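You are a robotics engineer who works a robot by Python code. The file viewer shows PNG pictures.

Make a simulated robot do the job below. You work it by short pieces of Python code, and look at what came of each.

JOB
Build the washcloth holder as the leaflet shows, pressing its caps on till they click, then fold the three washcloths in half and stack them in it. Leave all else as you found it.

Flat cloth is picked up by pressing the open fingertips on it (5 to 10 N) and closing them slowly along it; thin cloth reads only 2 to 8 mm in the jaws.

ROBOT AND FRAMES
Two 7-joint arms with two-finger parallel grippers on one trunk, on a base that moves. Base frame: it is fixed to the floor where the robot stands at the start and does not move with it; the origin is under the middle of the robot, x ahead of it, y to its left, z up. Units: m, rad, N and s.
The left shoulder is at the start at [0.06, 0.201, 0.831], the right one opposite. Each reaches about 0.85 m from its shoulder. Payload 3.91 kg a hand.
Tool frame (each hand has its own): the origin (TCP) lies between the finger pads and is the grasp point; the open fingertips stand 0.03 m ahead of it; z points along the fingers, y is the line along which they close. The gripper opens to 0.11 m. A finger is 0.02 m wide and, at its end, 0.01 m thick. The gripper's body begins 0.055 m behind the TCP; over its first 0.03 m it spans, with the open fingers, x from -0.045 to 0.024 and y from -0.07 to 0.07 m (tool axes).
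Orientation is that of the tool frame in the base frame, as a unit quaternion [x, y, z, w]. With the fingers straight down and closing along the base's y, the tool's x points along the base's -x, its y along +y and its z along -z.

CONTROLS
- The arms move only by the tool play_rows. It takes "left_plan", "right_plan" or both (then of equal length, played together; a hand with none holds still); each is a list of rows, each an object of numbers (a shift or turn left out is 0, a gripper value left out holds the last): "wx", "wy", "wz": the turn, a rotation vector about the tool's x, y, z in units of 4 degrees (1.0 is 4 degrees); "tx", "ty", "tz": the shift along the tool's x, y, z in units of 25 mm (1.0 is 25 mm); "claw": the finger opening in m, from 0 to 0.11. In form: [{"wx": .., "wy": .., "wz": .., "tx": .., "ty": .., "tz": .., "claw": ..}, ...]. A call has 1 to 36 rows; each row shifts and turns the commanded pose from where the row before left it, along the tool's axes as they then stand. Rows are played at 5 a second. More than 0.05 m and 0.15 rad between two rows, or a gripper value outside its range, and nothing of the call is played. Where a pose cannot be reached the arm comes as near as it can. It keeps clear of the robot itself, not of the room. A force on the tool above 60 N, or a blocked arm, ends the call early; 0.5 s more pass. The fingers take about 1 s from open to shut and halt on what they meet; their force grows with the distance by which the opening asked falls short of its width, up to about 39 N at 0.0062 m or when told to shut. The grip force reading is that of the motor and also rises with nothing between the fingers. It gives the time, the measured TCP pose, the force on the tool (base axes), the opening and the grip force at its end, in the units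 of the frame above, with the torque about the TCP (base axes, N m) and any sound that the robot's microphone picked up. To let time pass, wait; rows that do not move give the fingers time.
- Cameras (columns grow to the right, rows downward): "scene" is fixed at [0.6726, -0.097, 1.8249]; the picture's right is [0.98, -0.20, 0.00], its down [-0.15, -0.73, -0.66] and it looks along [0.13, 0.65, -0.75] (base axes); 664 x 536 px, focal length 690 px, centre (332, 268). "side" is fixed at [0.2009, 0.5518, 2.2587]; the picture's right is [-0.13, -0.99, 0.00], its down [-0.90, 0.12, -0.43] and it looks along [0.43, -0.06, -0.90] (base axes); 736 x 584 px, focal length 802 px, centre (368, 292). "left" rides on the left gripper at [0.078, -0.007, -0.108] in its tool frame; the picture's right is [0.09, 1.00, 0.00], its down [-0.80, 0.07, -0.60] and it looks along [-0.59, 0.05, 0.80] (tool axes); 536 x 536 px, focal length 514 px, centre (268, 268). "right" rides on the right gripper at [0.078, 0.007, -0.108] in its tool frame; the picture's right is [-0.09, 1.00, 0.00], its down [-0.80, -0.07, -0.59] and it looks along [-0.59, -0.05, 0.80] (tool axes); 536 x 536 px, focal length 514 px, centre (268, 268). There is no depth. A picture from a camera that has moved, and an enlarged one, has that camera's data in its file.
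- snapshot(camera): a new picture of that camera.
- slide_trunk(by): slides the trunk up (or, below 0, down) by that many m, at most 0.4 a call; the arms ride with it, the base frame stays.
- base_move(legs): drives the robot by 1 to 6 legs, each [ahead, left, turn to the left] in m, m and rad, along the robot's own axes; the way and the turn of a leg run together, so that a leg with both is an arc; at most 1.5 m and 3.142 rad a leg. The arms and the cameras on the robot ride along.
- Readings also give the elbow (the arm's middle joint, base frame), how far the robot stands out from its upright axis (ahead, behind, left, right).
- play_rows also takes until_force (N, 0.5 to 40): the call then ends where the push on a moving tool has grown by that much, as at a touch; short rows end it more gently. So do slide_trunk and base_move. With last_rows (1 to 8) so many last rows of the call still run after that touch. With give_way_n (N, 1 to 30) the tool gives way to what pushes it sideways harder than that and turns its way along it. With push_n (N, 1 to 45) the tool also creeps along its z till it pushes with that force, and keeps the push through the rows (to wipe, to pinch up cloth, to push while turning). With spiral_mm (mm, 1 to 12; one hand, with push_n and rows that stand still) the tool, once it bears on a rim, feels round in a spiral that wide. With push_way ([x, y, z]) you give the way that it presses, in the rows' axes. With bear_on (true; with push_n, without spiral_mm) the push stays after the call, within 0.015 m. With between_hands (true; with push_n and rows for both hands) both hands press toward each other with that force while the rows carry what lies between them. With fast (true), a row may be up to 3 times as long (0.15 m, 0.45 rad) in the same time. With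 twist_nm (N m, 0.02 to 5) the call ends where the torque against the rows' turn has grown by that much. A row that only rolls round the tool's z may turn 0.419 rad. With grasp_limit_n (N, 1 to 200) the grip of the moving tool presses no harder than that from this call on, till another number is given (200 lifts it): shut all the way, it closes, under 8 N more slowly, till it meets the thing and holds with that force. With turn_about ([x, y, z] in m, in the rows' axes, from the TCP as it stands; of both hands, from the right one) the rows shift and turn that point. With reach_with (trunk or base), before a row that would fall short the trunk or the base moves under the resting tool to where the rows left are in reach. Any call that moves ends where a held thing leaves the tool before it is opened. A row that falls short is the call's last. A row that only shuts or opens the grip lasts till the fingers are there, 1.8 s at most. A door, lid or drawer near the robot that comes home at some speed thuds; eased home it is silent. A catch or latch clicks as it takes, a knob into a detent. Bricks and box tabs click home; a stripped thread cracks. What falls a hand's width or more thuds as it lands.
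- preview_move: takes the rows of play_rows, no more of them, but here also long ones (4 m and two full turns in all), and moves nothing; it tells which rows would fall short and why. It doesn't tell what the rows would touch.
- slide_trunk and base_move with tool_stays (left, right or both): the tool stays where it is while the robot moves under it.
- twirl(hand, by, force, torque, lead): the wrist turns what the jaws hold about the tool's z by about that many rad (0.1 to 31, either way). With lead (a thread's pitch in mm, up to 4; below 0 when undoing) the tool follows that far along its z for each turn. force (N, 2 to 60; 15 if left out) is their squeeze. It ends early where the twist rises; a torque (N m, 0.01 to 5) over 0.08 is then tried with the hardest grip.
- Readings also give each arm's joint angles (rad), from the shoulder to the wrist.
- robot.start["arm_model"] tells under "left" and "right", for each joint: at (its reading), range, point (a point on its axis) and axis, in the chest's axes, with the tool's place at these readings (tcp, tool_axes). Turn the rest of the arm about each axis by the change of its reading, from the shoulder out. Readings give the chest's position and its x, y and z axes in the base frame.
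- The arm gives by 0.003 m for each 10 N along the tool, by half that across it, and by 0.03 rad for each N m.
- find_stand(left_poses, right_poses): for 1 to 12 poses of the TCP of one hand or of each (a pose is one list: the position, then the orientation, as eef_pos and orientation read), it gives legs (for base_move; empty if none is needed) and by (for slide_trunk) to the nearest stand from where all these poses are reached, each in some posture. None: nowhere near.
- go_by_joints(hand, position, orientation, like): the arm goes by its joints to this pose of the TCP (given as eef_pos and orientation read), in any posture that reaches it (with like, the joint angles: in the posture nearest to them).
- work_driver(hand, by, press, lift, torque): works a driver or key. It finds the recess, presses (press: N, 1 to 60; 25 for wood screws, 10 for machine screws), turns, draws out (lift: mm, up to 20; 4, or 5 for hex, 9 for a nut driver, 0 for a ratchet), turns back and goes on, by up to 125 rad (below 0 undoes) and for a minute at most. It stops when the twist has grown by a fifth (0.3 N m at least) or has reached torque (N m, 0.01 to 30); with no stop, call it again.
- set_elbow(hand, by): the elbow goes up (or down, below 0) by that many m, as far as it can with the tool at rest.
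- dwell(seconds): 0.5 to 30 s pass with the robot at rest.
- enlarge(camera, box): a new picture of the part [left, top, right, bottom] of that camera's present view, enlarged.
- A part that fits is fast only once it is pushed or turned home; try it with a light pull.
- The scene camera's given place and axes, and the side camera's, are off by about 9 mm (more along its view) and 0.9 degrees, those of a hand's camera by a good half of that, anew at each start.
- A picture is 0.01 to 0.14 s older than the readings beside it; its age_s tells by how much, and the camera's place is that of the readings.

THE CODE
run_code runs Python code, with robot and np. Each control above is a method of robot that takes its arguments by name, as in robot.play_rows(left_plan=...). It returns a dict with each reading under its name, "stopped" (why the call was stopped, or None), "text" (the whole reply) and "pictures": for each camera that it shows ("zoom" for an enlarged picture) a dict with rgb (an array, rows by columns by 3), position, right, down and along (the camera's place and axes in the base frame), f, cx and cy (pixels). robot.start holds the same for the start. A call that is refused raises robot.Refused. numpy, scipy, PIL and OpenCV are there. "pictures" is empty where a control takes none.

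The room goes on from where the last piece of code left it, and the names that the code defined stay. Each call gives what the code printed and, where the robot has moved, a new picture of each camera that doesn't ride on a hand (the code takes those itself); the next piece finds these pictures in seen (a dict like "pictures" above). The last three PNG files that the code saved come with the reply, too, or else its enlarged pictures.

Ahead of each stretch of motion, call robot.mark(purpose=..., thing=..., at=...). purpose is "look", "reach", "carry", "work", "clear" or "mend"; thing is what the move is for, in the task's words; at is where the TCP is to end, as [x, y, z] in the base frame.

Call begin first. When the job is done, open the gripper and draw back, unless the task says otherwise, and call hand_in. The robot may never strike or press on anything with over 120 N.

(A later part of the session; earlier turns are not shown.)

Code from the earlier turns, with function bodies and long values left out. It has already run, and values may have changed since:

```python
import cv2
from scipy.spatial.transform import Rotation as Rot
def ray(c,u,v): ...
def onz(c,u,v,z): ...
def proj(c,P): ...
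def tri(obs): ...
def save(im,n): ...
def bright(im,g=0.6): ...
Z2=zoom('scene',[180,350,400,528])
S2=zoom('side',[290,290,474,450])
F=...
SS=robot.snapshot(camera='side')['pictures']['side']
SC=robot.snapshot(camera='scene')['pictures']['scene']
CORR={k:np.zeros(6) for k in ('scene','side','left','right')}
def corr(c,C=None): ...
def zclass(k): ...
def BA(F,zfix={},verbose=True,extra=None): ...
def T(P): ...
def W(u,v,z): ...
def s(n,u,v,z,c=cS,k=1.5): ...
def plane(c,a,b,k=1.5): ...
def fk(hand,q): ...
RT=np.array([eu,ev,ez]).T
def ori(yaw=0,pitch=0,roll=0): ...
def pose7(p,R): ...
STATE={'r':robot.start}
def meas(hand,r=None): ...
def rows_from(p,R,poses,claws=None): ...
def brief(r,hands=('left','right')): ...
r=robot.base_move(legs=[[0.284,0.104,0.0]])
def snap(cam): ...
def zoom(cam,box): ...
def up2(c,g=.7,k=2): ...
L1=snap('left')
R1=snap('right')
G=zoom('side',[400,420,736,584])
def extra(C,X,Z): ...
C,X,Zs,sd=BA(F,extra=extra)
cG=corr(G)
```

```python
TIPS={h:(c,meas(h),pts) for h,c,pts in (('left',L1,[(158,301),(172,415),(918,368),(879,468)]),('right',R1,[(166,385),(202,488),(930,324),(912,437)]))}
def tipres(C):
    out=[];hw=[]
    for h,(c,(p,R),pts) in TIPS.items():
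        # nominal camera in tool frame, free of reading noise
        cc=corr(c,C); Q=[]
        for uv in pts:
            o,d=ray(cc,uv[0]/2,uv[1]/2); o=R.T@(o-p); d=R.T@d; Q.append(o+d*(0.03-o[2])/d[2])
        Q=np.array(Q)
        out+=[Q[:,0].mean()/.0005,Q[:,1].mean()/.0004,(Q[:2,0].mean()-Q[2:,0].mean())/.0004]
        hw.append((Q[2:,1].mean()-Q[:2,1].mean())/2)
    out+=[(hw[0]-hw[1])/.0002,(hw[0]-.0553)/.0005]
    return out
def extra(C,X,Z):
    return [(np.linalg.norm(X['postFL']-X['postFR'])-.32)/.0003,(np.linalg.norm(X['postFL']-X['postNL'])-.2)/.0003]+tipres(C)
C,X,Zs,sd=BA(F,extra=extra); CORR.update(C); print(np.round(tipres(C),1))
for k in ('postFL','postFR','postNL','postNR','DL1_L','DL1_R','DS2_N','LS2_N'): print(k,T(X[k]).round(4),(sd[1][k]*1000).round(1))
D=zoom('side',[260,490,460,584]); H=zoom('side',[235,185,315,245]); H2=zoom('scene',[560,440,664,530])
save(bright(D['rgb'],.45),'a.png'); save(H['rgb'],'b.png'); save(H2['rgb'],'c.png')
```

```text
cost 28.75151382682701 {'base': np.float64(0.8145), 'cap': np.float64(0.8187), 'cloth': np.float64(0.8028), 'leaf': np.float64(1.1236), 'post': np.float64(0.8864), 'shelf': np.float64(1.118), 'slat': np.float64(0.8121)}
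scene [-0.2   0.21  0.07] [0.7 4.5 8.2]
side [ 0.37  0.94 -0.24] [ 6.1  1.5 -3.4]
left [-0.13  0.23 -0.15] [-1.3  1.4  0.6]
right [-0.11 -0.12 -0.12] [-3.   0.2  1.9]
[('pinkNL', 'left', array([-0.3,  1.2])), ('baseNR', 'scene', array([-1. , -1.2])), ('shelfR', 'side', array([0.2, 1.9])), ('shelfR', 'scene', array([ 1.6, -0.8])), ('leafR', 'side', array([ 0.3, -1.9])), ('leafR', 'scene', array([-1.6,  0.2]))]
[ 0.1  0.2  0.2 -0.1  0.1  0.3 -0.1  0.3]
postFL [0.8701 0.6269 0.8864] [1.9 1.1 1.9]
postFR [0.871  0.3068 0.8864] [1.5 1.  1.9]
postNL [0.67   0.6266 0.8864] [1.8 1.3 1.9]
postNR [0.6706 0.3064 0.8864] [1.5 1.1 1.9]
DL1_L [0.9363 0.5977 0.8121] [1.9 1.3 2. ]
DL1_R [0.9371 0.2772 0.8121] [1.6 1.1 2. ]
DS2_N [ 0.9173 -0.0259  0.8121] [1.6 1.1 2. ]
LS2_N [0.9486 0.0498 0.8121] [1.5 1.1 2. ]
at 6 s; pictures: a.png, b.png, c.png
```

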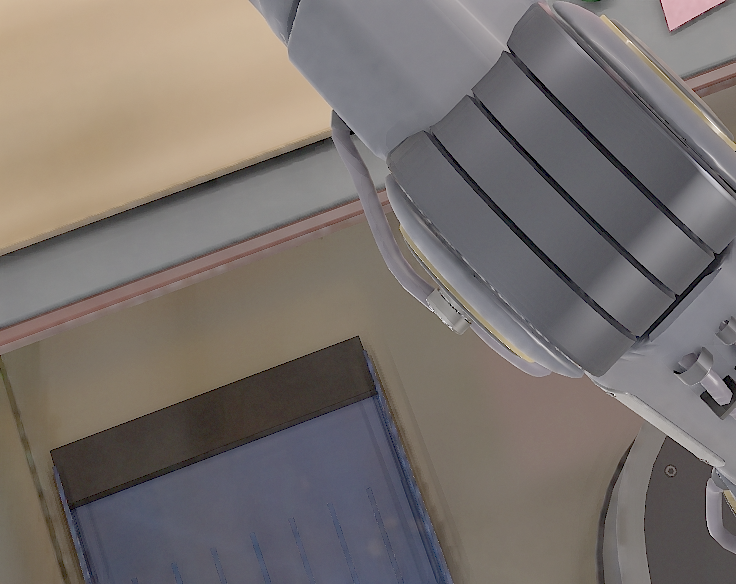

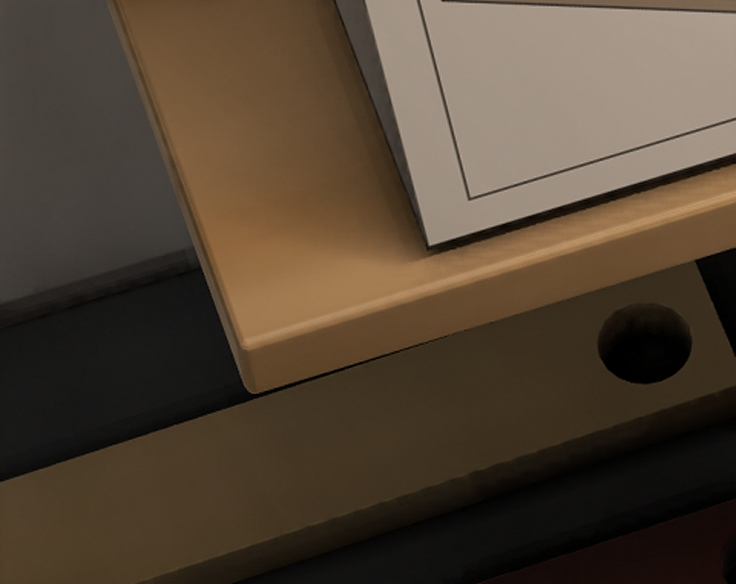

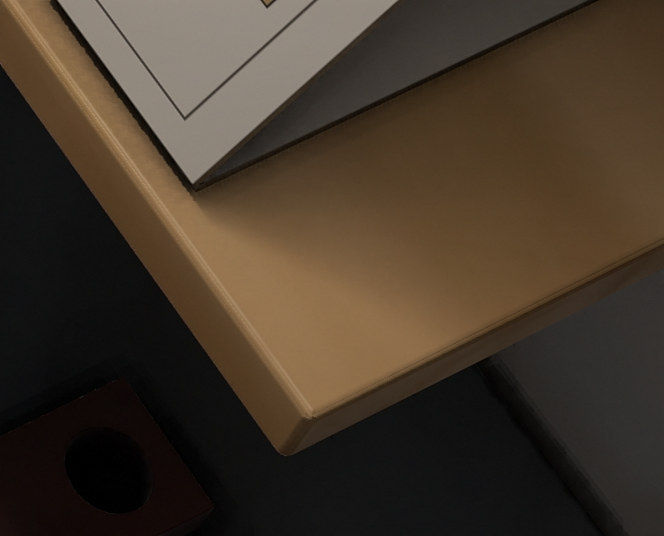

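```python
cD,cH,cH2=corr(D),corr(H),corr(H2)
for uv,z in (((358,337),0),((50,450),0),((455,584),0.05),((455,584),0.0)): print('pan',T(onz(cD,*uv,z)).round(3))
for z in (.1,.2,.3,.4):
    print(z,[np.linalg.norm((onz(cD,*uv,z)-[.2835,.104,0])[:2]).round(3) for uv in ((598,575),(607,500),(640,428))])
def vert(c,top,bot,z):
    P=onz(c,*top,z); zs=np.linspace(z-.1,z,1001)
    e=[np.linalg.norm(proj(c,[P[0],P[1],q])-bot) for q in zs]; return T(P).round(4),zs[np.argmin(e)].round(4),min(e)
print(vert(cH,(243,346),(250,394),1.121),vert(cH2,(312,415),(286,457),1.121))
print('shelf back',T(onz(cH2,664,240,1.121)),'table back',T(onz(cH2,478,365,.8)),T(onz(cH,0,330,.8)),T(onz(cH,195,268,.8)),T(onz(cH,0,300,.8)))
c2=corr(S2)
def dist(c,a,b,z): return np.linalg.norm(onz(c,*a,z)-onz(c,*b,z)).round(4)
print('hole',dist(c2,(224.5,75.5),(264.5,75.5),.812),'post',dist(c2,(349,515),(389.5,515),.875),'posttop',dist(c2,(357,502),(383,502),.886),'cap',dist(c2,(440,350),(496,350),.815),'slat w',dist(c2,(264,39),(286,94),.812))
print('slat t',vert(c2,(286,94),(286,103),.8121),vert(corr(Z2),(556,181),(555,194),.8121),'board',vert(corr(Z2),(479,157),(478,171),.8145))
K=zoom('scene',[215,440,345,510]); save(bright(K['rgb'],.6),'a.png')
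K2=zoom('scene',[300,355,350,410]); save(bright(K2['rgb'],.6),'b.png')
```

```text
pan [0.69  0.343 0.   ]
pan [0.691 0.583 0.   ]
pan [0.497 0.339 0.05 ]
pan [0.502 0.336 0.   ]
0.1 [np.float64(0.266), np.float64(0.278), np.float64(0.285)]
0.2 [np.float64(0.27), np.float64(0.28), np.float64(0.283)]
0.3 [np.float64(0.275), np.float64(0.282), np.float64(0.283)]
0.4 [np.float64(0.281), np.float64(0.286), np.float64(0.283)]
(array([1.0047, 0.4026, 1.121 ]), np.float64(1.1043), np.float64(2.535901573349216)) (array([ 1.0081, -0.0978,  1.121 ]), np.float64(1.1036), np.float64(4.54693419973334))
shelf back [ 1.08557321 -0.09781484  1.121     ] table back [ 1.22649374 -0.03934755  0.8       ] [1.22276311 0.42902927 0.8       ] [1.22374084 0.38220897 0.8       ] [1.23048323 0.42681173 0.8       ]
hole 0.0217 post 0.0197 posttop 0.0126 cap 0.0291 slat w 0.0351
slat t (array([0.9189, 0.2595, 0.8121]), np.float64(0.8001), np.float64(0.15494607400525062)) (array([0.9204, 0.2597, 0.8121]), np.float64(0.798), np.float64(0.06056774464100734)) board (array([0.8877, 0.289 , 0.8145]), np.float64(0.7994), np.float64(0.7441915920073013))
at 6 s; pictures: a.png, b.png
```

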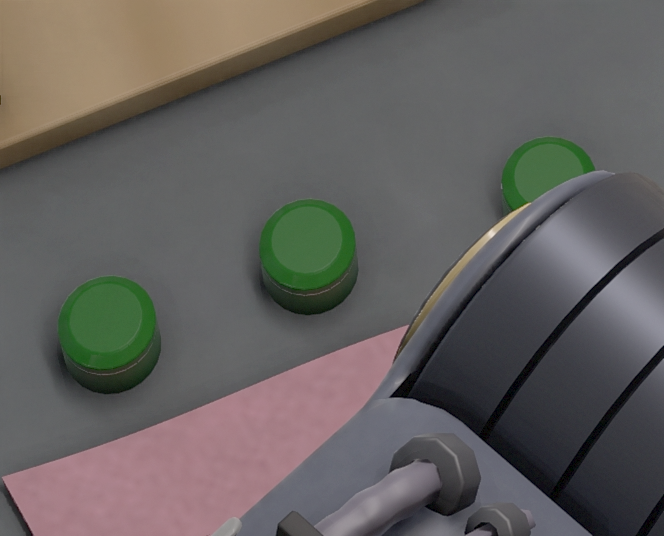

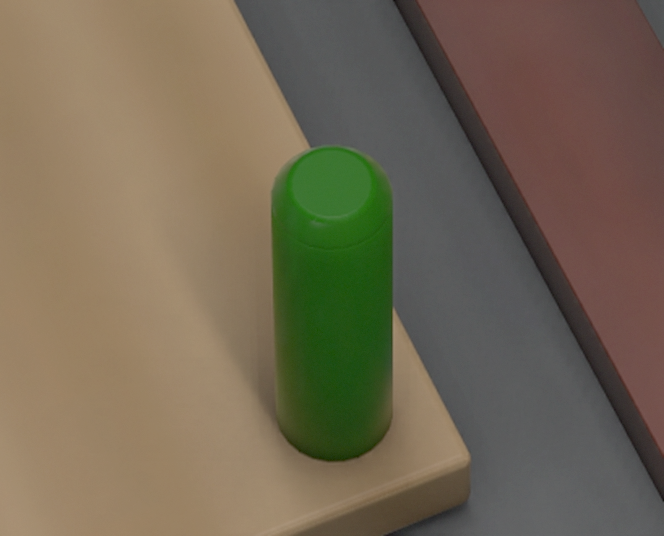

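```python
r=robot.base_move(legs=[[0.088,0.013,-0.165]],tool_stays='left'); brief(r); print(r['robot x, y, heading'],T(r['chest position']),r['stands out'])
```

```text
t 9.7 stopped stopped in leg 1: the robot was blocked (the scanner: something stands in the base's way); the commanded pose is now the measured one
left uvz [0.7706 0.4455 1.0333] zaxis [ 0.  0. -1.] xaxis [-0.976  0.219  0.   ] F [ 1.  -0.6  0.4] M [-0.02  0.02  0.  ] open 0.11 gf 0.0 elbow [0.508 0.312 1.349] q [0.588, -0.028, -0.274, 1.695, -0.248, 1.213, -0.698]
right uvz [ 0.785  -0.0941  1.05  ] zaxis [-0.004 -0.001 -1.   ] xaxis [-0.946  0.325  0.004] F [ 0.1 -0.1 -0.3] M [-0.02 -0.05  0.  ] open 0.1098 gf 0.0 elbow [ 0.497 -0.189  1.334] q [-0.764, 0.628, -0.201, 1.407, -0.178, 1.321, 0.651]
['stops so far: 1', "stopped in leg 1: the robot was blocked (the scanner: something stands in the base's way); the commanded pose is now the measured one"]
[0.3403, 0.1071, -0.106] [0.36007273 0.03409398 1.0302    ] [0.497, 0.287, 0.596, 0.298]
at 10 s; pictures: scene, side
```

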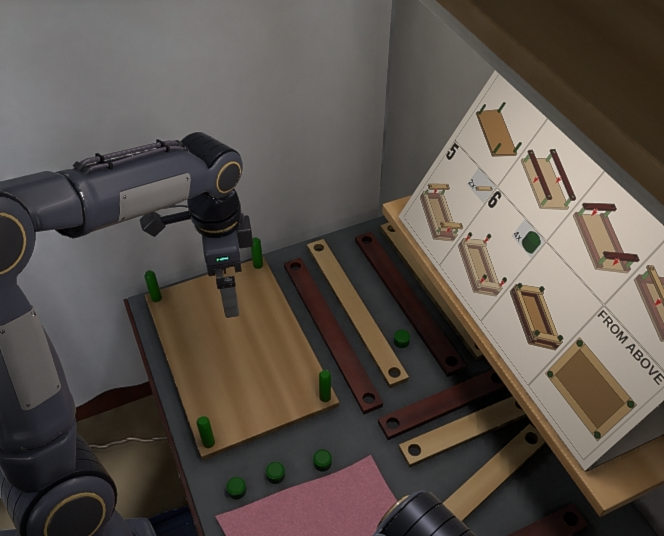

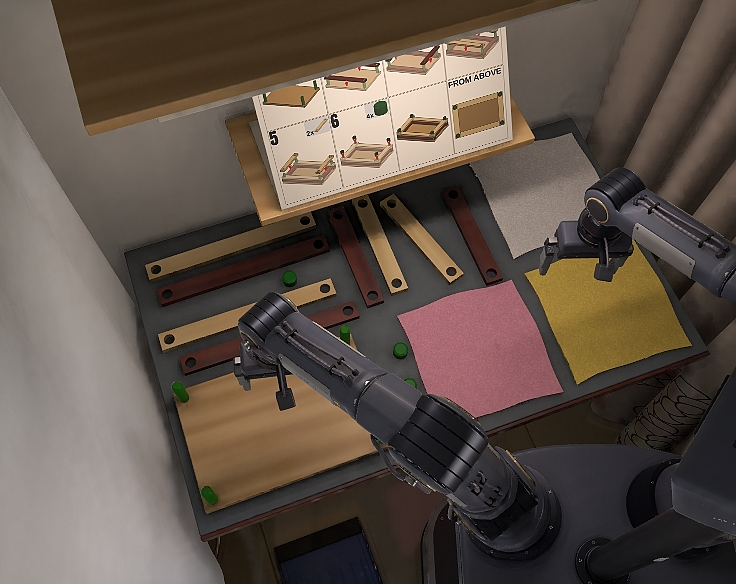

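```python
G=zoom('side',[340,390,736,584]); save(bright(G['rgb'],.45),'a.png'); print(G['f'],G['cx'],G['cy'])
G2=zoom('scene',[0,400,240,536]); save(bright(G2['rgb'],.45),'b.png'); print(r['text'])
```

```text
1491.1 52.0 41.3
t: 9.7
left_eef_pos: [0.6556, 0.6021, 1.0333]
left_orientation: [0.001, 1.0, 0.0, 0.0]
left_force: [1.1, -0.4, 0.4]
left_wrist_torque: [-0.02, 0.02, 0.0]
left_opening: 0.11
left_grasp_force: 0.0
left_joint angles: [0.588, -0.028, -0.274, 1.695, -0.248, 1.213, -0.698]
left_elbow: [0.4285, 0.4147, 1.3489]
right_eef_pos: [0.7867, 0.0784, 1.05]
right_orientation: [0.056, 0.998, -0.001, -0.002]
right_force: [0.1, -0.1, -0.3]
right_wrist_torque: [-0.01, -0.05, 0.0]
right_opening: 0.1098
right_grasp_force: 0.0
right_joint angles: [-0.764, 0.628, -0.201, 1.407, -0.178, 1.321, 0.651]
right_elbow: [0.526, -0.0762, 1.3344]
trunk travel left (down, up): [-0.474, 0.116]
robot x, y, heading: [0.3403, 0.1071, -0.106]
stands out: [0.497, 0.287, 0.596, 0.298]
chest position: [0.3441, 0.1114, 1.0302]
chest axes: [[0.9938, -0.1111, -0.0013], [0.1111, 0.9938, -0.0012], [0.0014, 0.001, 1.0]]
stops so far: 1
stopped in leg 1: the robot was blocked (the scanner: something stands in the base's way); the commanded pose is now the measured one
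at 10 s; pictures: a.png, b.png
```

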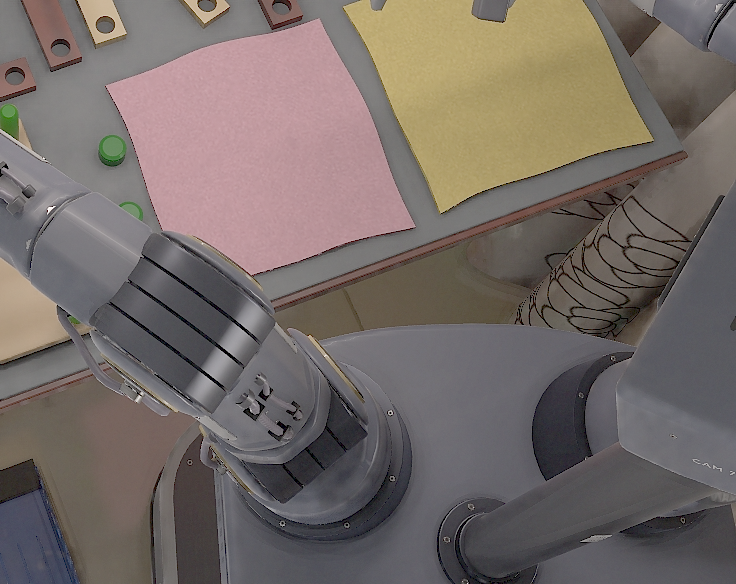

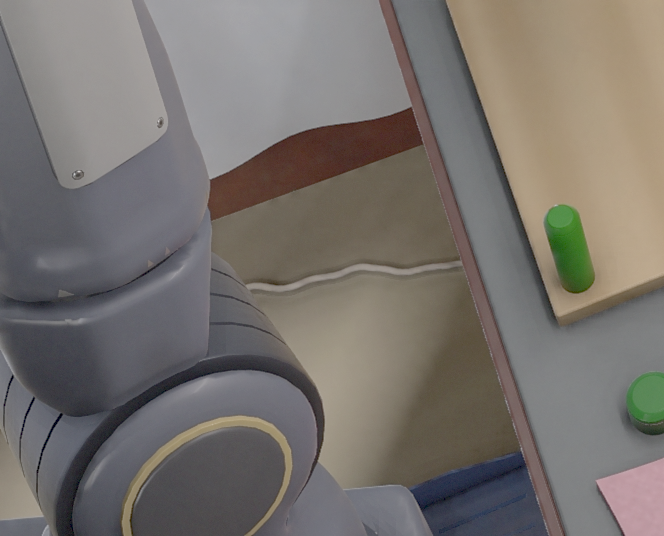

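```python
cG,cG2=corr(G),corr(G2)
ch=np.array([.3441,.1114,0]); Rc=Rot.from_euler('z',-.111).as_matrix()
for z in (.83,.86,.89):
    for n,c,uv in (('corner',cG2,(405,487)),('edge',cG2,(345,490)),('edge',cG2,(432,534)),('left',cG,(216,490)),('left',cG,(222,580)),('front',cG,(330,337)),('front',cG,(450,324)),('front',cG,(620,343))):
        P=onz(c,*uv,z); print(z,n,T(P).round(3),(Rc.T@(P-ch)).round(3))
for z in (.15,.3):
    for uv in ((155,584),(151,520),(158,480),(178,440),(197,418)):
        P=onz(cG,*uv,z); print(z,'base',T(P).round(3),(Rc.T@(P-ch)).round(3))
print(T(onz(cG2,412,490,0.05)),T(onz(cG2,520,455,0.02)),T(onz(cG2,430,530,0.05)))
```

```text
0.83 corner [0.552 0.221 0.83 ] [0.121 0.239 0.83 ]
0.83 edge [0.523 0.232 0.83 ] [0.09 0.24 0.83]
0.83 edge [0.558 0.191 0.83 ] [0.137 0.213 0.83 ]
0.83 left [0.466 0.245 0.83 ] [0.032 0.234 0.83 ]
0.83 left [0.391 0.271 0.83 ] [-0.047  0.234  0.83 ]
0.83 front [0.562 0.084 0.83 ] [0.175 0.112 0.83 ]
0.83 front [ 0.533 -0.033  0.83 ] [ 0.185 -0.007  0.83 ]
0.83 front [ 0.459 -0.181  0.83 ] [ 0.164 -0.171  0.83 ]
0.86 corner [0.554 0.207 0.86 ] [0.128 0.226 0.86 ]
0.86 edge [0.526 0.218 0.86 ] [0.098 0.227 0.86 ]
0.86 edge [0.561 0.178 0.86 ] [0.143 0.201 0.86 ]
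0.86 left [0.463 0.25  0.86 ] [0.027 0.238 0.86 ]
0.86 left [0.389 0.276 0.86 ] [-0.05   0.238  0.86 ]
0.86 front [0.556 0.093 0.86 ] [0.167 0.119 0.86 ]
0.86 front [ 0.528 -0.022  0.86 ] [0.177 0.002 0.86 ]
0.86 front [ 0.456 -0.167  0.86 ] [ 0.156 -0.159  0.86 ]
0.89 corner [0.557 0.193 0.89 ] [0.135 0.214 0.89 ]
0.89 edge [0.53  0.203 0.89 ] [0.106 0.215 0.89 ]
0.89 edge [0.563 0.165 0.89 ] [0.15 0.19 0.89]
0.89 left [0.46  0.255 0.89 ] [0.023 0.242 0.89 ]
0.89 left [0.388 0.28  0.89 ] [-0.054  0.242  0.89 ]
0.89 front [0.551 0.101 0.89 ] [0.159 0.125 0.89 ]
0.89 front [ 0.524 -0.011  0.89 ] [0.169 0.011 0.89 ]
0.89 front [ 0.453 -0.153  0.89 ] [ 0.149 -0.147  0.89 ]
0.15 base [0.455 0.253 0.15 ] [0.019 0.238 0.15 ]
0.15 base [0.534 0.228 0.15 ] [0.101 0.239 0.15 ]
0.15 base [0.579 0.199 0.15 ] [0.154 0.227 0.15 ]
0.15 base [0.62  0.152 0.15 ] [0.208 0.196 0.15 ]
0.15 base [0.639 0.116 0.15 ] [0.238 0.168 0.15 ]
0.3 base [0.445 0.27  0.3  ] [0.004 0.251 0.3  ]
0.3 base [0.518 0.246 0.3  ] [0.08  0.252 0.3  ]
0.3 base [0.56 0.22 0.3 ] [0.13 0.24 0.3 ]
0.3 base [0.598 0.176 0.3  ] [0.179 0.212 0.3  ]
0.3 base [0.616 0.142 0.3  ] [0.207 0.185 0.3  ]
[0.4897711  0.57897424 0.05      ] [0.59025225 0.58396102 0.02      ] [0.49564709 0.53576177 0.05      ]
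at 10 s; pictures: none, as the robot has not moved
```

```python
from scipy.spatial.transform import Slerp
def path(start,wps,step=0.04,astep=0.13,blend=0.04,ease=(True,True),n=None):
    """smooth path from start (p,R) through waypoints [(p,R)], corners rounded; returns list of poses"""
    P=[start[0]]+[np.array(w[0],float) for w in wps]; Rs=[start[1]]+[w[1] for w in wps]
    rot=Rot.from_matrix(np.array(Rs))
    L=[max(np.linalg.norm(P[i+1]-P[i])/step,(rot[i].inv()*rot[i+1]).magnitude()/astep,1e-3) for i in range(len(P)-1)]
    S=np.r_[0,np.cumsum(L)]; P=np.array(P)
    sl=Slerp(S,rot)
    lin=lambda s: np.array([np.interp(s,S,P[:,k]) for k in range(3)])
    def at(s):
        for i in range(1,len(P)-1):
            b=min(blend/step,L[i-1]/2,L[i]/2)
            if b>0 and abs(s-S[i])<b:
                t=(s-S[i]+b)/(2*b); a_,c_=S[i]-b,S[i]+b
                p=(1-t)**2*lin(a_)+2*t*(1-t)*P[i]+t*t*lin(c_)
                s1=a_+t*b; s2=S[i]+t*b
                return p,Slerp([0,1],Rot.concatenate([sl(s1),sl(min(s2,S[-1]))]))(t).as_matrix()
        s=min(s,S[-1]); return lin(s),sl(s).as_matrix()
    tot=S[-1]; e0,e1=ease
    def prof(n):
        w=np.ones(n)
        if e0:
            for i,f in enumerate((.35,.7)):
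                if i<n: w[i]=min(w[i],f)
        if e1:
            for i,f in enumerate((.25,.55,.8)):
                if i<n: w[n-1-i]=min(w[n-1-i],f)
        return w
    if n is None:
        n=1
        while prof(n).sum()<tot: n+=1
    w=prof(n); ss=np.cumsum(w)/w.sum()*tot
    return [at(s) for s in ss]
def claws_for(n,c0,c1,a=0.0,b=0.7):
    if c1 is None: return None
    return [c0+(c1-c0)*float(np.clip(((i+1)/n-a)/(b-a),0,1)) if (i+1)/n>a else None for i in range(n)]
def go(hand,wps,claw=None,cl=(0.0,0.6),start=None,preview=False,kw={},extra_rows=[],quiet=False,**pk):
    st=start or meas(hand)
    poses=path(st,wps,**pk)
    cw=None
    if claw is not None:
        n=len(poses); i0=min(int(cl[0]*n),n-1); cw=[None]*n
        cw[i0]=claw
    rows=rows_from(*st,poses,cw)+list(extra_rows)
    if preview:
        r=robot.preview_move(**{hand+'_plan':rows}); print(len(rows),r['text']); return r
    r=robot.play_rows(**{hand+'_plan':rows},**kw); STATE['r']=r
    if not quiet: brief(r,(hand,))
    return r
def slat(name,X=None):
    X=X or globals()['X']
    a,b=(T(X[name+'_R']),T(X[name+'_L'])) if name[1]=='L' else (T(X[name+'_N']),T(X[name+'_F']))
    d=b-a; ang=np.degrees(np.arctan2(d[1],d[0]))-(90 if name[1]=='L' else 0)
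    return (a+b)/2,ang
for n in ('DL1','DL2','LL1','LL2','DS1','DS2','LS1','LS2'): print(n,slat(n))
c,a=slat('DL1')
robot.mark(purpose='reach',thing='first dark long slat',at=list(map(float,W(c[0],c[1],.8315))))
wps=[(W(c[0]-.01,c[1],.97),ori(-90+a)),(W(c[0],c[1],.895),ori(-90+a))]
go('left',wps,preview=True)
r=go('left',wps,claw=0.054,cl=(0.2,1))
L2=snap('left'); save(up2(L2),'a.png')
```

```text
DL1 (array([0.93669848, 0.43743023, 0.81213577]), np.float64(0.149933230078247))
DL2 (array([1.09638034, 0.44441039, 0.81213577]), np.float64(1.1200361600984365))
LL1 (array([0.99766907, 0.46466416, 0.81213577]), np.float64(0.40433012054070616))
LL2 (array([1.1587858 , 0.45260647, 0.81213577]), np.float64(1.435933355095031))
DS1 (array([1.05258068, 0.22155827, 0.81213577]), np.float64(1.0161958744683757))
DS2 (array([ 1.01790095, -0.02585125,  0.81213577]), np.float64(0.029434855142767388))
LS1 (array([1.06186799, 0.16450335, 0.81213577]), np.float64(0.04729567232586281))
LS2 (array([1.04482454, 0.07789628, 0.81213577]), np.float64(16.255734119470542))
15 every row is in reach
t 13.7 stopped None
left uvz [0.9349 0.4373 0.8969] zaxis [-0.001  0.002 -1.   ] xaxis [-0.002  1.     0.002] F [-0.6  0.4 -0.4] M [-0.01 -0.03 -0.01] open 0.0536 gf 0.2 elbow [0.679 0.351 1.263] q [0.667, 0.555, -0.106, 1.318, -0.232, 1.037, -1.894]
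["left joints allow a turn about the tool's z of: [1.222, -5.585]", 'stops so far: 1']
at 14 s; pictures: scene, side, a.png
```

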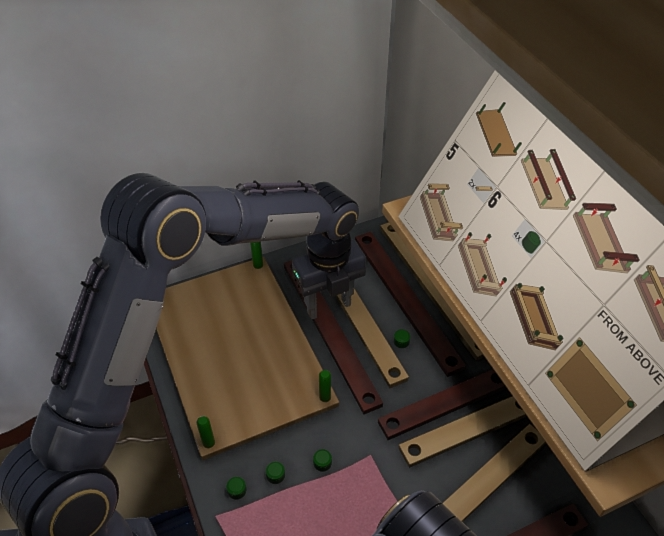

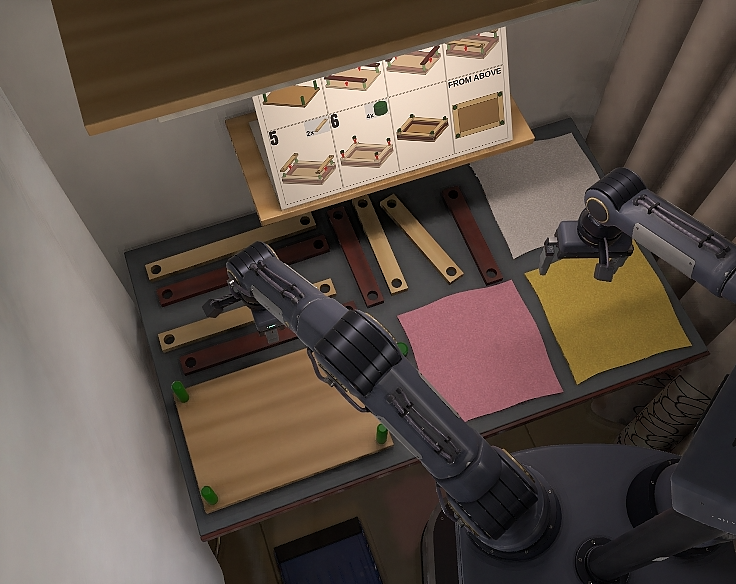

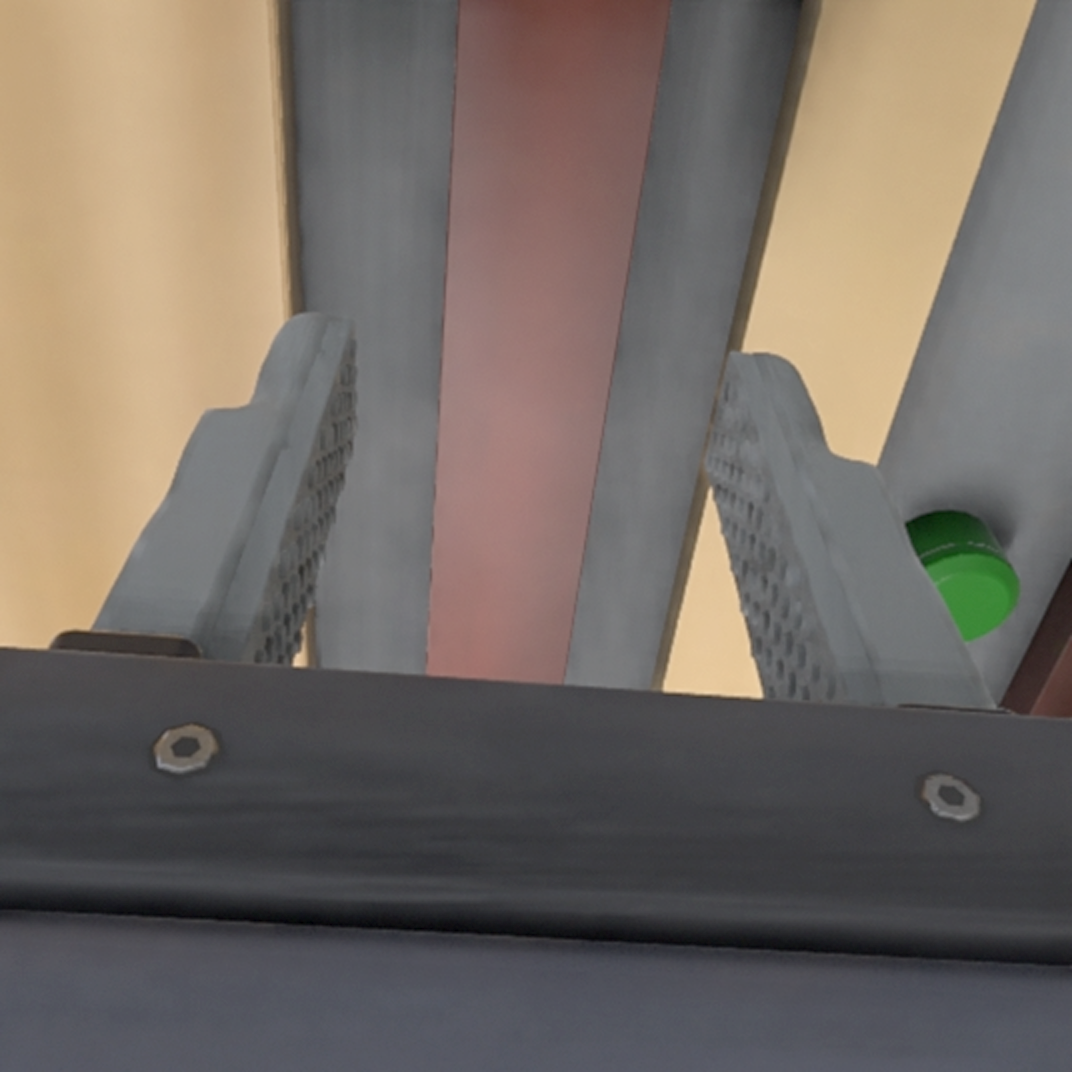

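```python
c=corr(L2)
for n,uvs,z in (('DL1 near',[(458,5),(443,330),(427,670)],.812),('DL1 far',[(669,5),(620,340),(565,680)],.812),('LL1 near',[(820,5),(668,688)],.812),('LL1 far',[(1034,5),(885,450)],.812),('board',[(272,5),(284,290)],.8145)):
    print(n,[T(onz(c,u/2,v/2,z)).round(4) for u,v in uvs])
print('cap4',T(onz(c,967/2,595/2,.8187)),T(X['cap4']))
print(r['text'])
```

```text
DL1 near [array([0.9186, 0.481 , 0.812 ]), array([0.9186, 0.4208, 0.812 ]), array([0.9185, 0.3242, 0.812 ])]
DL1 far [array([0.9544, 0.4845, 0.812 ]), array([0.9551, 0.422 , 0.812 ]), array([0.9548, 0.3239, 0.812 ])]
LL1 near [array([0.9801, 0.4869, 0.812 ]), array([0.9823, 0.3235, 0.812 ])]
LL1 far [array([1.0165, 0.4904, 0.812 ]), array([1.0176, 0.4011, 0.812 ])]
board [array([0.8876, 0.4785, 0.8145]), array([0.8871, 0.4276, 0.8145])]
cap4 [1.04604519 0.36722896 0.8187    ] [1.04450241 0.36316885 0.81865916]
t: 13.7
left_eef_pos: [0.8178, 0.6297, 0.8969]
left_orientation: [0.625, 0.781, 0.0, -0.001]
left_force: [-0.7, 0.3, -0.4]
left_wrist_torque: [0.0, -0.03, -0.01]
left_opening: 0.0536
left_grasp_force: 0.2
left_joint angles: [0.667, 0.555, -0.106, 1.318, -0.232, 1.037, -1.894]
left_elbow: [0.5868, 0.4897, 1.2632]
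right_eef_pos: [0.7867, 0.0783, 1.05]
right_orientation: [0.056, 0.998, -0.001, -0.002]
right_force: [0.4, 0.6, 0.2]
right_wrist_torque: [0.02, -0.03, -0.02]
right_opening: 0.1098
right_grasp_force: 0.0
right_joint angles: [-0.764, 0.625, -0.201, 1.408, -0.178, 1.319, 0.653]
right_elbow: [0.526, -0.0762, 1.3344]
left joints allow a turn about the tool's z of: [1.222, -5.585]
trunk travel left (down, up): [-0.474, 0.116]
robot x, y, heading: [0.3403, 0.1071, -0.106]
stands out: [0.497, 0.287, 0.668, 0.298]
chest position: [0.3444, 0.1103, 1.0297]
chest axes: [[0.9938, -0.1111, -0.0018], [0.1111, 0.9938, -0.0014], [0.0019, 0.0012, 1.0]]
stops so far: 1
at 14 s; pictures: none, as the robot has not moved
```

```python
c,a=slat('DL1'); Rg=ori(-90+a)
r=go('left',[(W(c[0],c[1],.838),Rg)],step=0.025)
r=robot.play_rows(left_plan=[dict(tz=0.08)]*7+[dict(tz=-0.08)],until_force=3,last_rows=1); brief(r,('left',))
```

```text
t 15.1 stopped None
left uvz [0.9364 0.4374 0.8373] zaxis [-0.001  0.002 -1.   ] xaxis [-0.002  1.     0.002] F [0.  0.9 0.3] M [-0.01  0.    0.  ] open 0.0536 gf 0.1 elbow [0.703 0.359 1.236] q [0.698, 0.661, -0.106, 1.335, -0.234, 0.909, -1.892]
["left joints allow a turn about the tool's z of: [1.396, -5.585]", 'stops so far: 1']
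t 17.4 stopped None
left uvz [0.9372 0.4376 0.8308] zaxis [-0.001  0.002 -1.   ] xaxis [-0.002  1.     0.002] F [-0.1 -0.9 -0.9] M [ 0.   -0.03 -0.05] open 0.0536 gf 0.0 elbow [0.702 0.36  1.232] q [0.702, 0.67, -0.106, 1.335, -0.234, 0.899, -1.892]
["left joints allow a turn about the tool's z of: [1.396, -5.585]", 'a touch in row 6; it went on from row 8', 'stops so far: 1']
at 17 s; pictures: scene, side
```

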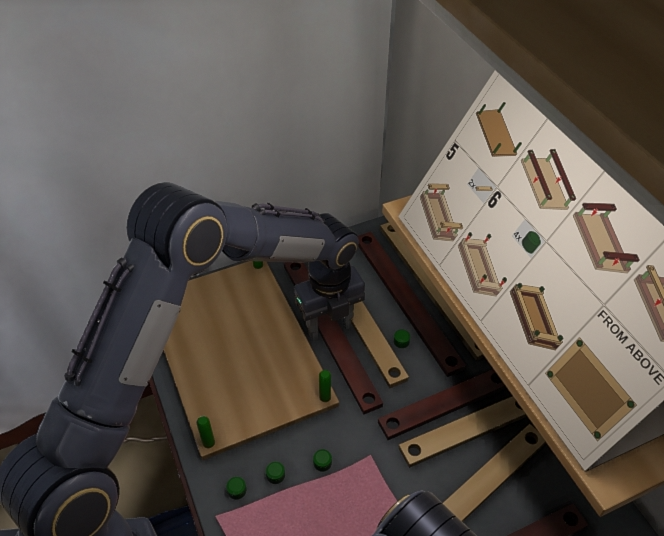

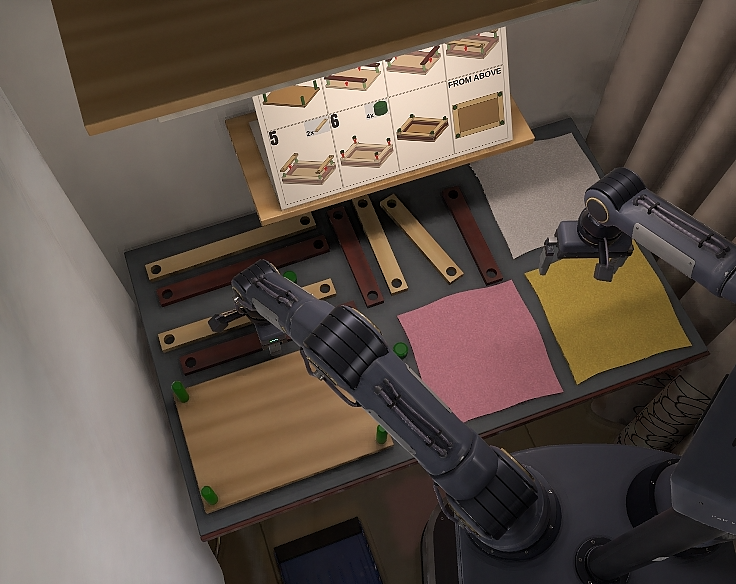

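```python
def posts(side,X=None):
    X=X or globals()['X']
    a,b={'F':('FR','FL'),'N':('NR','NL'),'L':('NL','FL'),'R':('NR','FR')}[side]
    a,b=T(X['post'+a]),T(X['post'+b]); d=b-a
    return (a+b)/2,np.degrees(np.arctan2(d[1],d[0]))-(90 if side in 'FN' else 0)
r=robot.play_rows(left_plan=[dict(claw=0.0)]); brief(r,('left',))
gp,gR=meas('left'); 
pc,pa=posts('F'); print(pc,pa)
dv=T(gp)[1]-c[1]
robot.mark(purpose='carry',thing='first dark long slat',at=list(map(float,W(pc[0],pc[1],.846))))
r=go('left',[(W(c[0]-.005,c[1]+.005,.932),ori(-90+pa)),(W(pc[0],pc[1]+dv,.932),ori(-90+pa)),(W(pc[0],pc[1]+dv,.923),ori(-90+pa))],step=0.03,blend=0.025)
def zat(cam,P,half=22):
    c=corr({'scene':SC,'side':SS}[cam]); u,v=proj(c,P)
    w,h=(664,536) if cam=='scene' else (736,584); hw=half*w/h
    return zoom(cam,[max(u-hw,0),max(v-half,0),min(u+hw,w),min(v+half,h)])
def four(a,b,half=22,g=.65):
    zs=[zat(cam,P,half) for P in (a,b) for cam in ('scene','side')]
    ims=[cv2.resize(bright(z['rgb'],g),(552,440),interpolation=cv2.INTER_AREA) for z in zs]
    save(np.vstack([np.hstack(ims[:2]),np.hstack(ims[2:])]),'b.png'); return zs
zs=four(X['postFL'],X['postFR'])
L3=snap('left'); save(up2(L3),'a.png')
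```

```text
t 18.5 stopped None
left uvz [0.9377 0.4373 0.8325] zaxis [-0.001  0.002 -1.   ] xaxis [-0.002  1.     0.002] F [ 0.7 -0.5 -0.2] M [0.09 0.01 0.01] open 0.0353 gf 39.5 elbow [0.702 0.36  1.232] q [0.702, 0.672, -0.105, 1.337, -0.234, 0.899, -1.892]
["left joints allow a turn about the tool's z of: [1.396, -5.585]", 'stops so far: 1']
[0.87057077 0.46684986 0.8864426 ] 0.1694861188854162
t 20.7 stopped None
left uvz [0.871  0.4677 0.9218] zaxis [ 0.  0. -1.] xaxis [-0.001  1.     0.   ] F [-0.3  0.1 -0.9] M [-0.02  0.    0.02] open 0.0353 gf 38.3 elbow [0.628 0.356 1.295] q [0.768, 0.386, -0.108, 1.487, -0.216, 1.009, -2.009]
["left joints allow a turn about the tool's z of: [1.047, -5.76]", 'stops so far: 1']
at 21 s; pictures: scene, side, b.png, a.png
```

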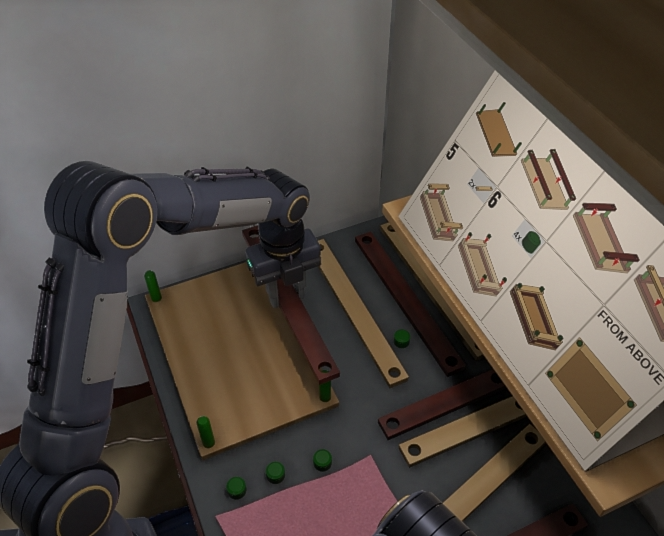

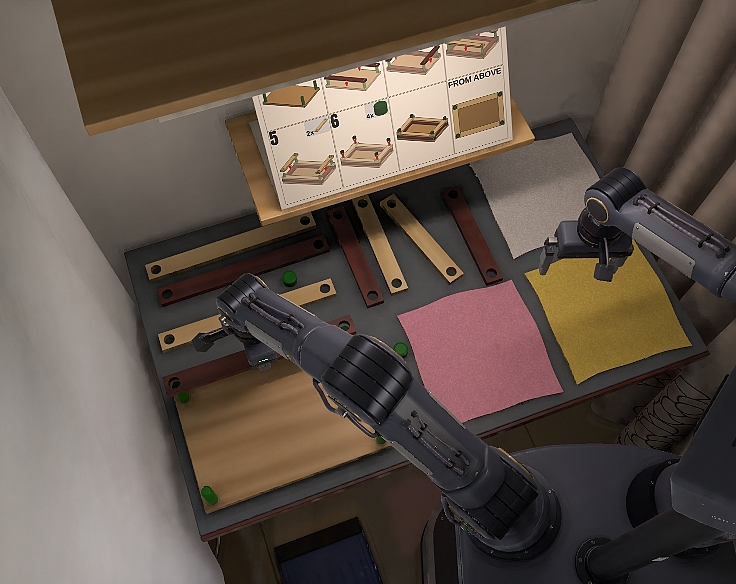

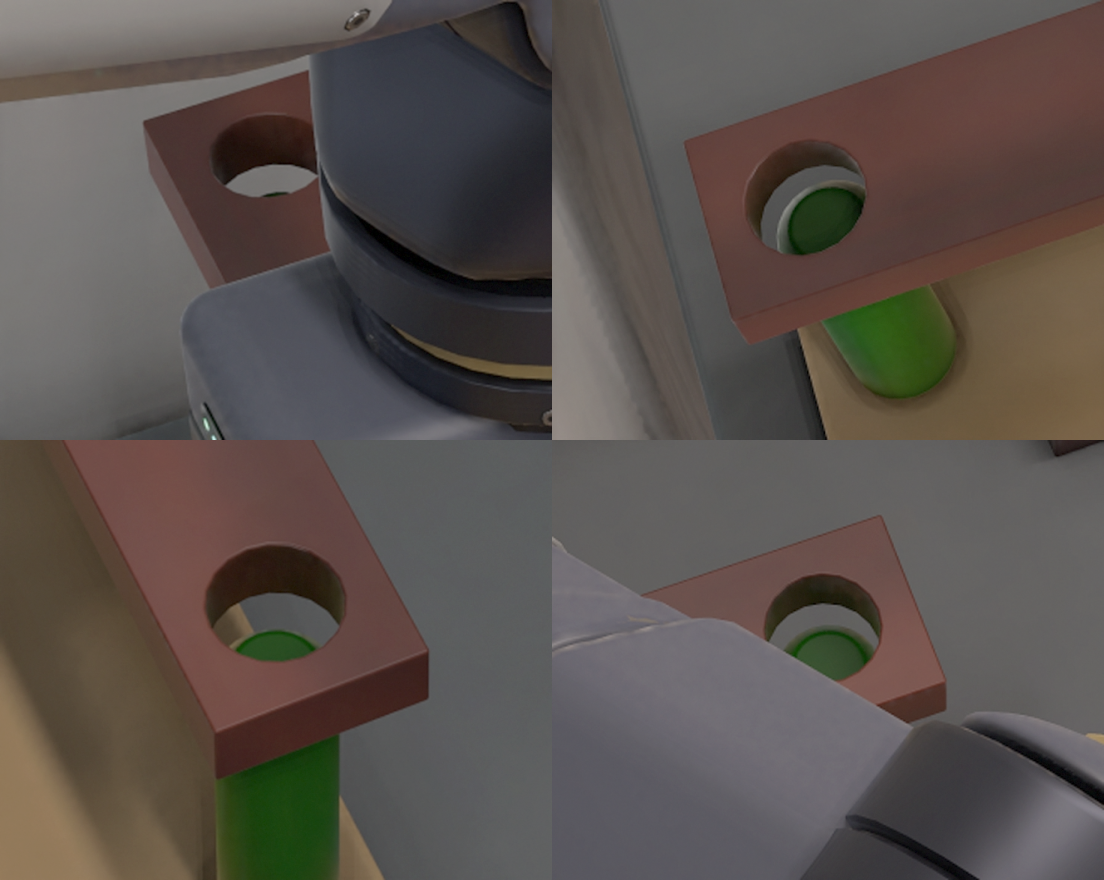

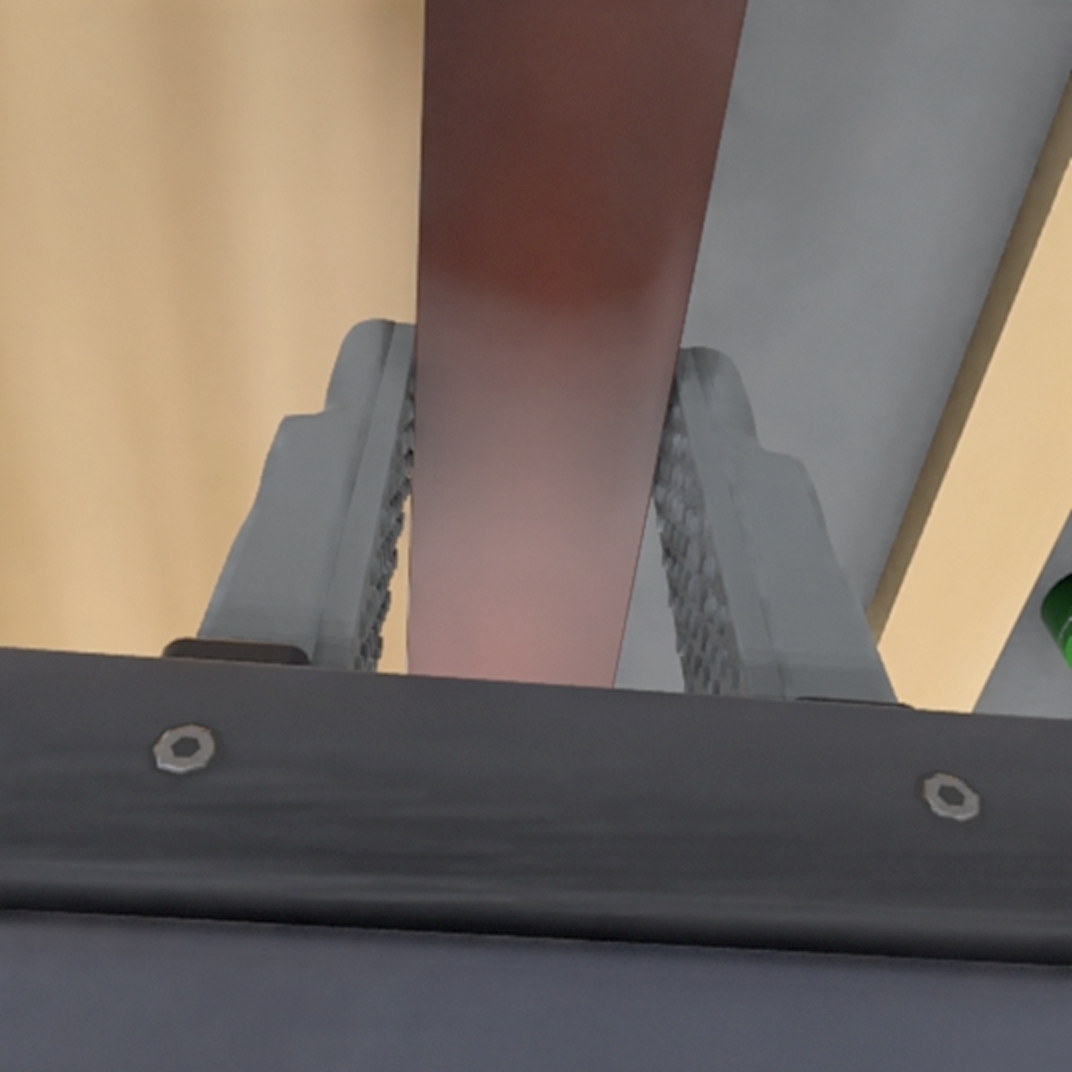

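```python
def un4(zs,i,u,v):
    z=zs[i]; h,w=z['rgb'].shape[:2]
    return corr(z),(u-552*(i%2))*w/552,(v-440*(i//2))*h/440
hL,e1=tri([un4(zs,0,269,155),un4(zs,1,806,197)]); hR,e2=tri([un4(zs,2,276,602),un4(zs,3,823,627)])
print(T(hL).round(4),e1,T(X['postFL']).round(4)); print(T(hR).round(4),e2,T(X['postFR']).round(4))
```

```text
[0.8701 0.6283 0.9012] [np.float64(5.908378137241906e-05), np.float64(5.90837813723279e-05)] [0.8701 0.6269 0.8864]
[0.8716 0.3078 0.9027] [np.float64(5.834975501124195e-06), np.float64(5.834975500987798e-06)] [0.871  0.3068 0.8864]
at 21 s; pictures: none, as the robot has not moved
```

```python
def rel(hand,steps,R=None):
    """rows for shifts given in table axes"""
    R=meas(hand)[1] if R is None else R
    out=[]
    for d in steps:
        t=R.T@(RT@np.array(d,float))/0.025; out.append(dict(tx=float(t[0]),ty=float(t[1]),tz=float(t[2])))
    return out
rows=rel('left',[(-.0003,-.0012,-.003)]+[(0,0,-.005)]*13+[(0,0,-.003)]*2+[(0,0,-.002)]*3)
r=robot.play_rows(left_plan=rows,until_force=7); brief(r,('left',))
```

```text
t 25.1 stopped stopped in row 19 (left hand): the force on the tool changed by as much as was asked; the commanded pose now lies on the row's line, as far along as the tool got
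left uvz [0.8689 0.4659 0.8479] zaxis [ 0.  0. -1.] xaxis [0. 1. 0.] F [ 0.6 -0.5  1.2] M [ 0.03  0.02 -0.06] open 0.0353 gf 38.6 elbow [0.659 0.368 1.266] q [0.803, 0.513, -0.112, 1.536, -0.22, 0.829, -2.007]
["left joints allow a turn about the tool's z of: [1.222, -5.934]", 'stops so far: 1', "stopped in row 19 (left hand): the force on the tool changed by as much as was asked; the commanded pose now lies on the row's line, as far along as the tool got"]
at 25 s; pictures: scene, side
```

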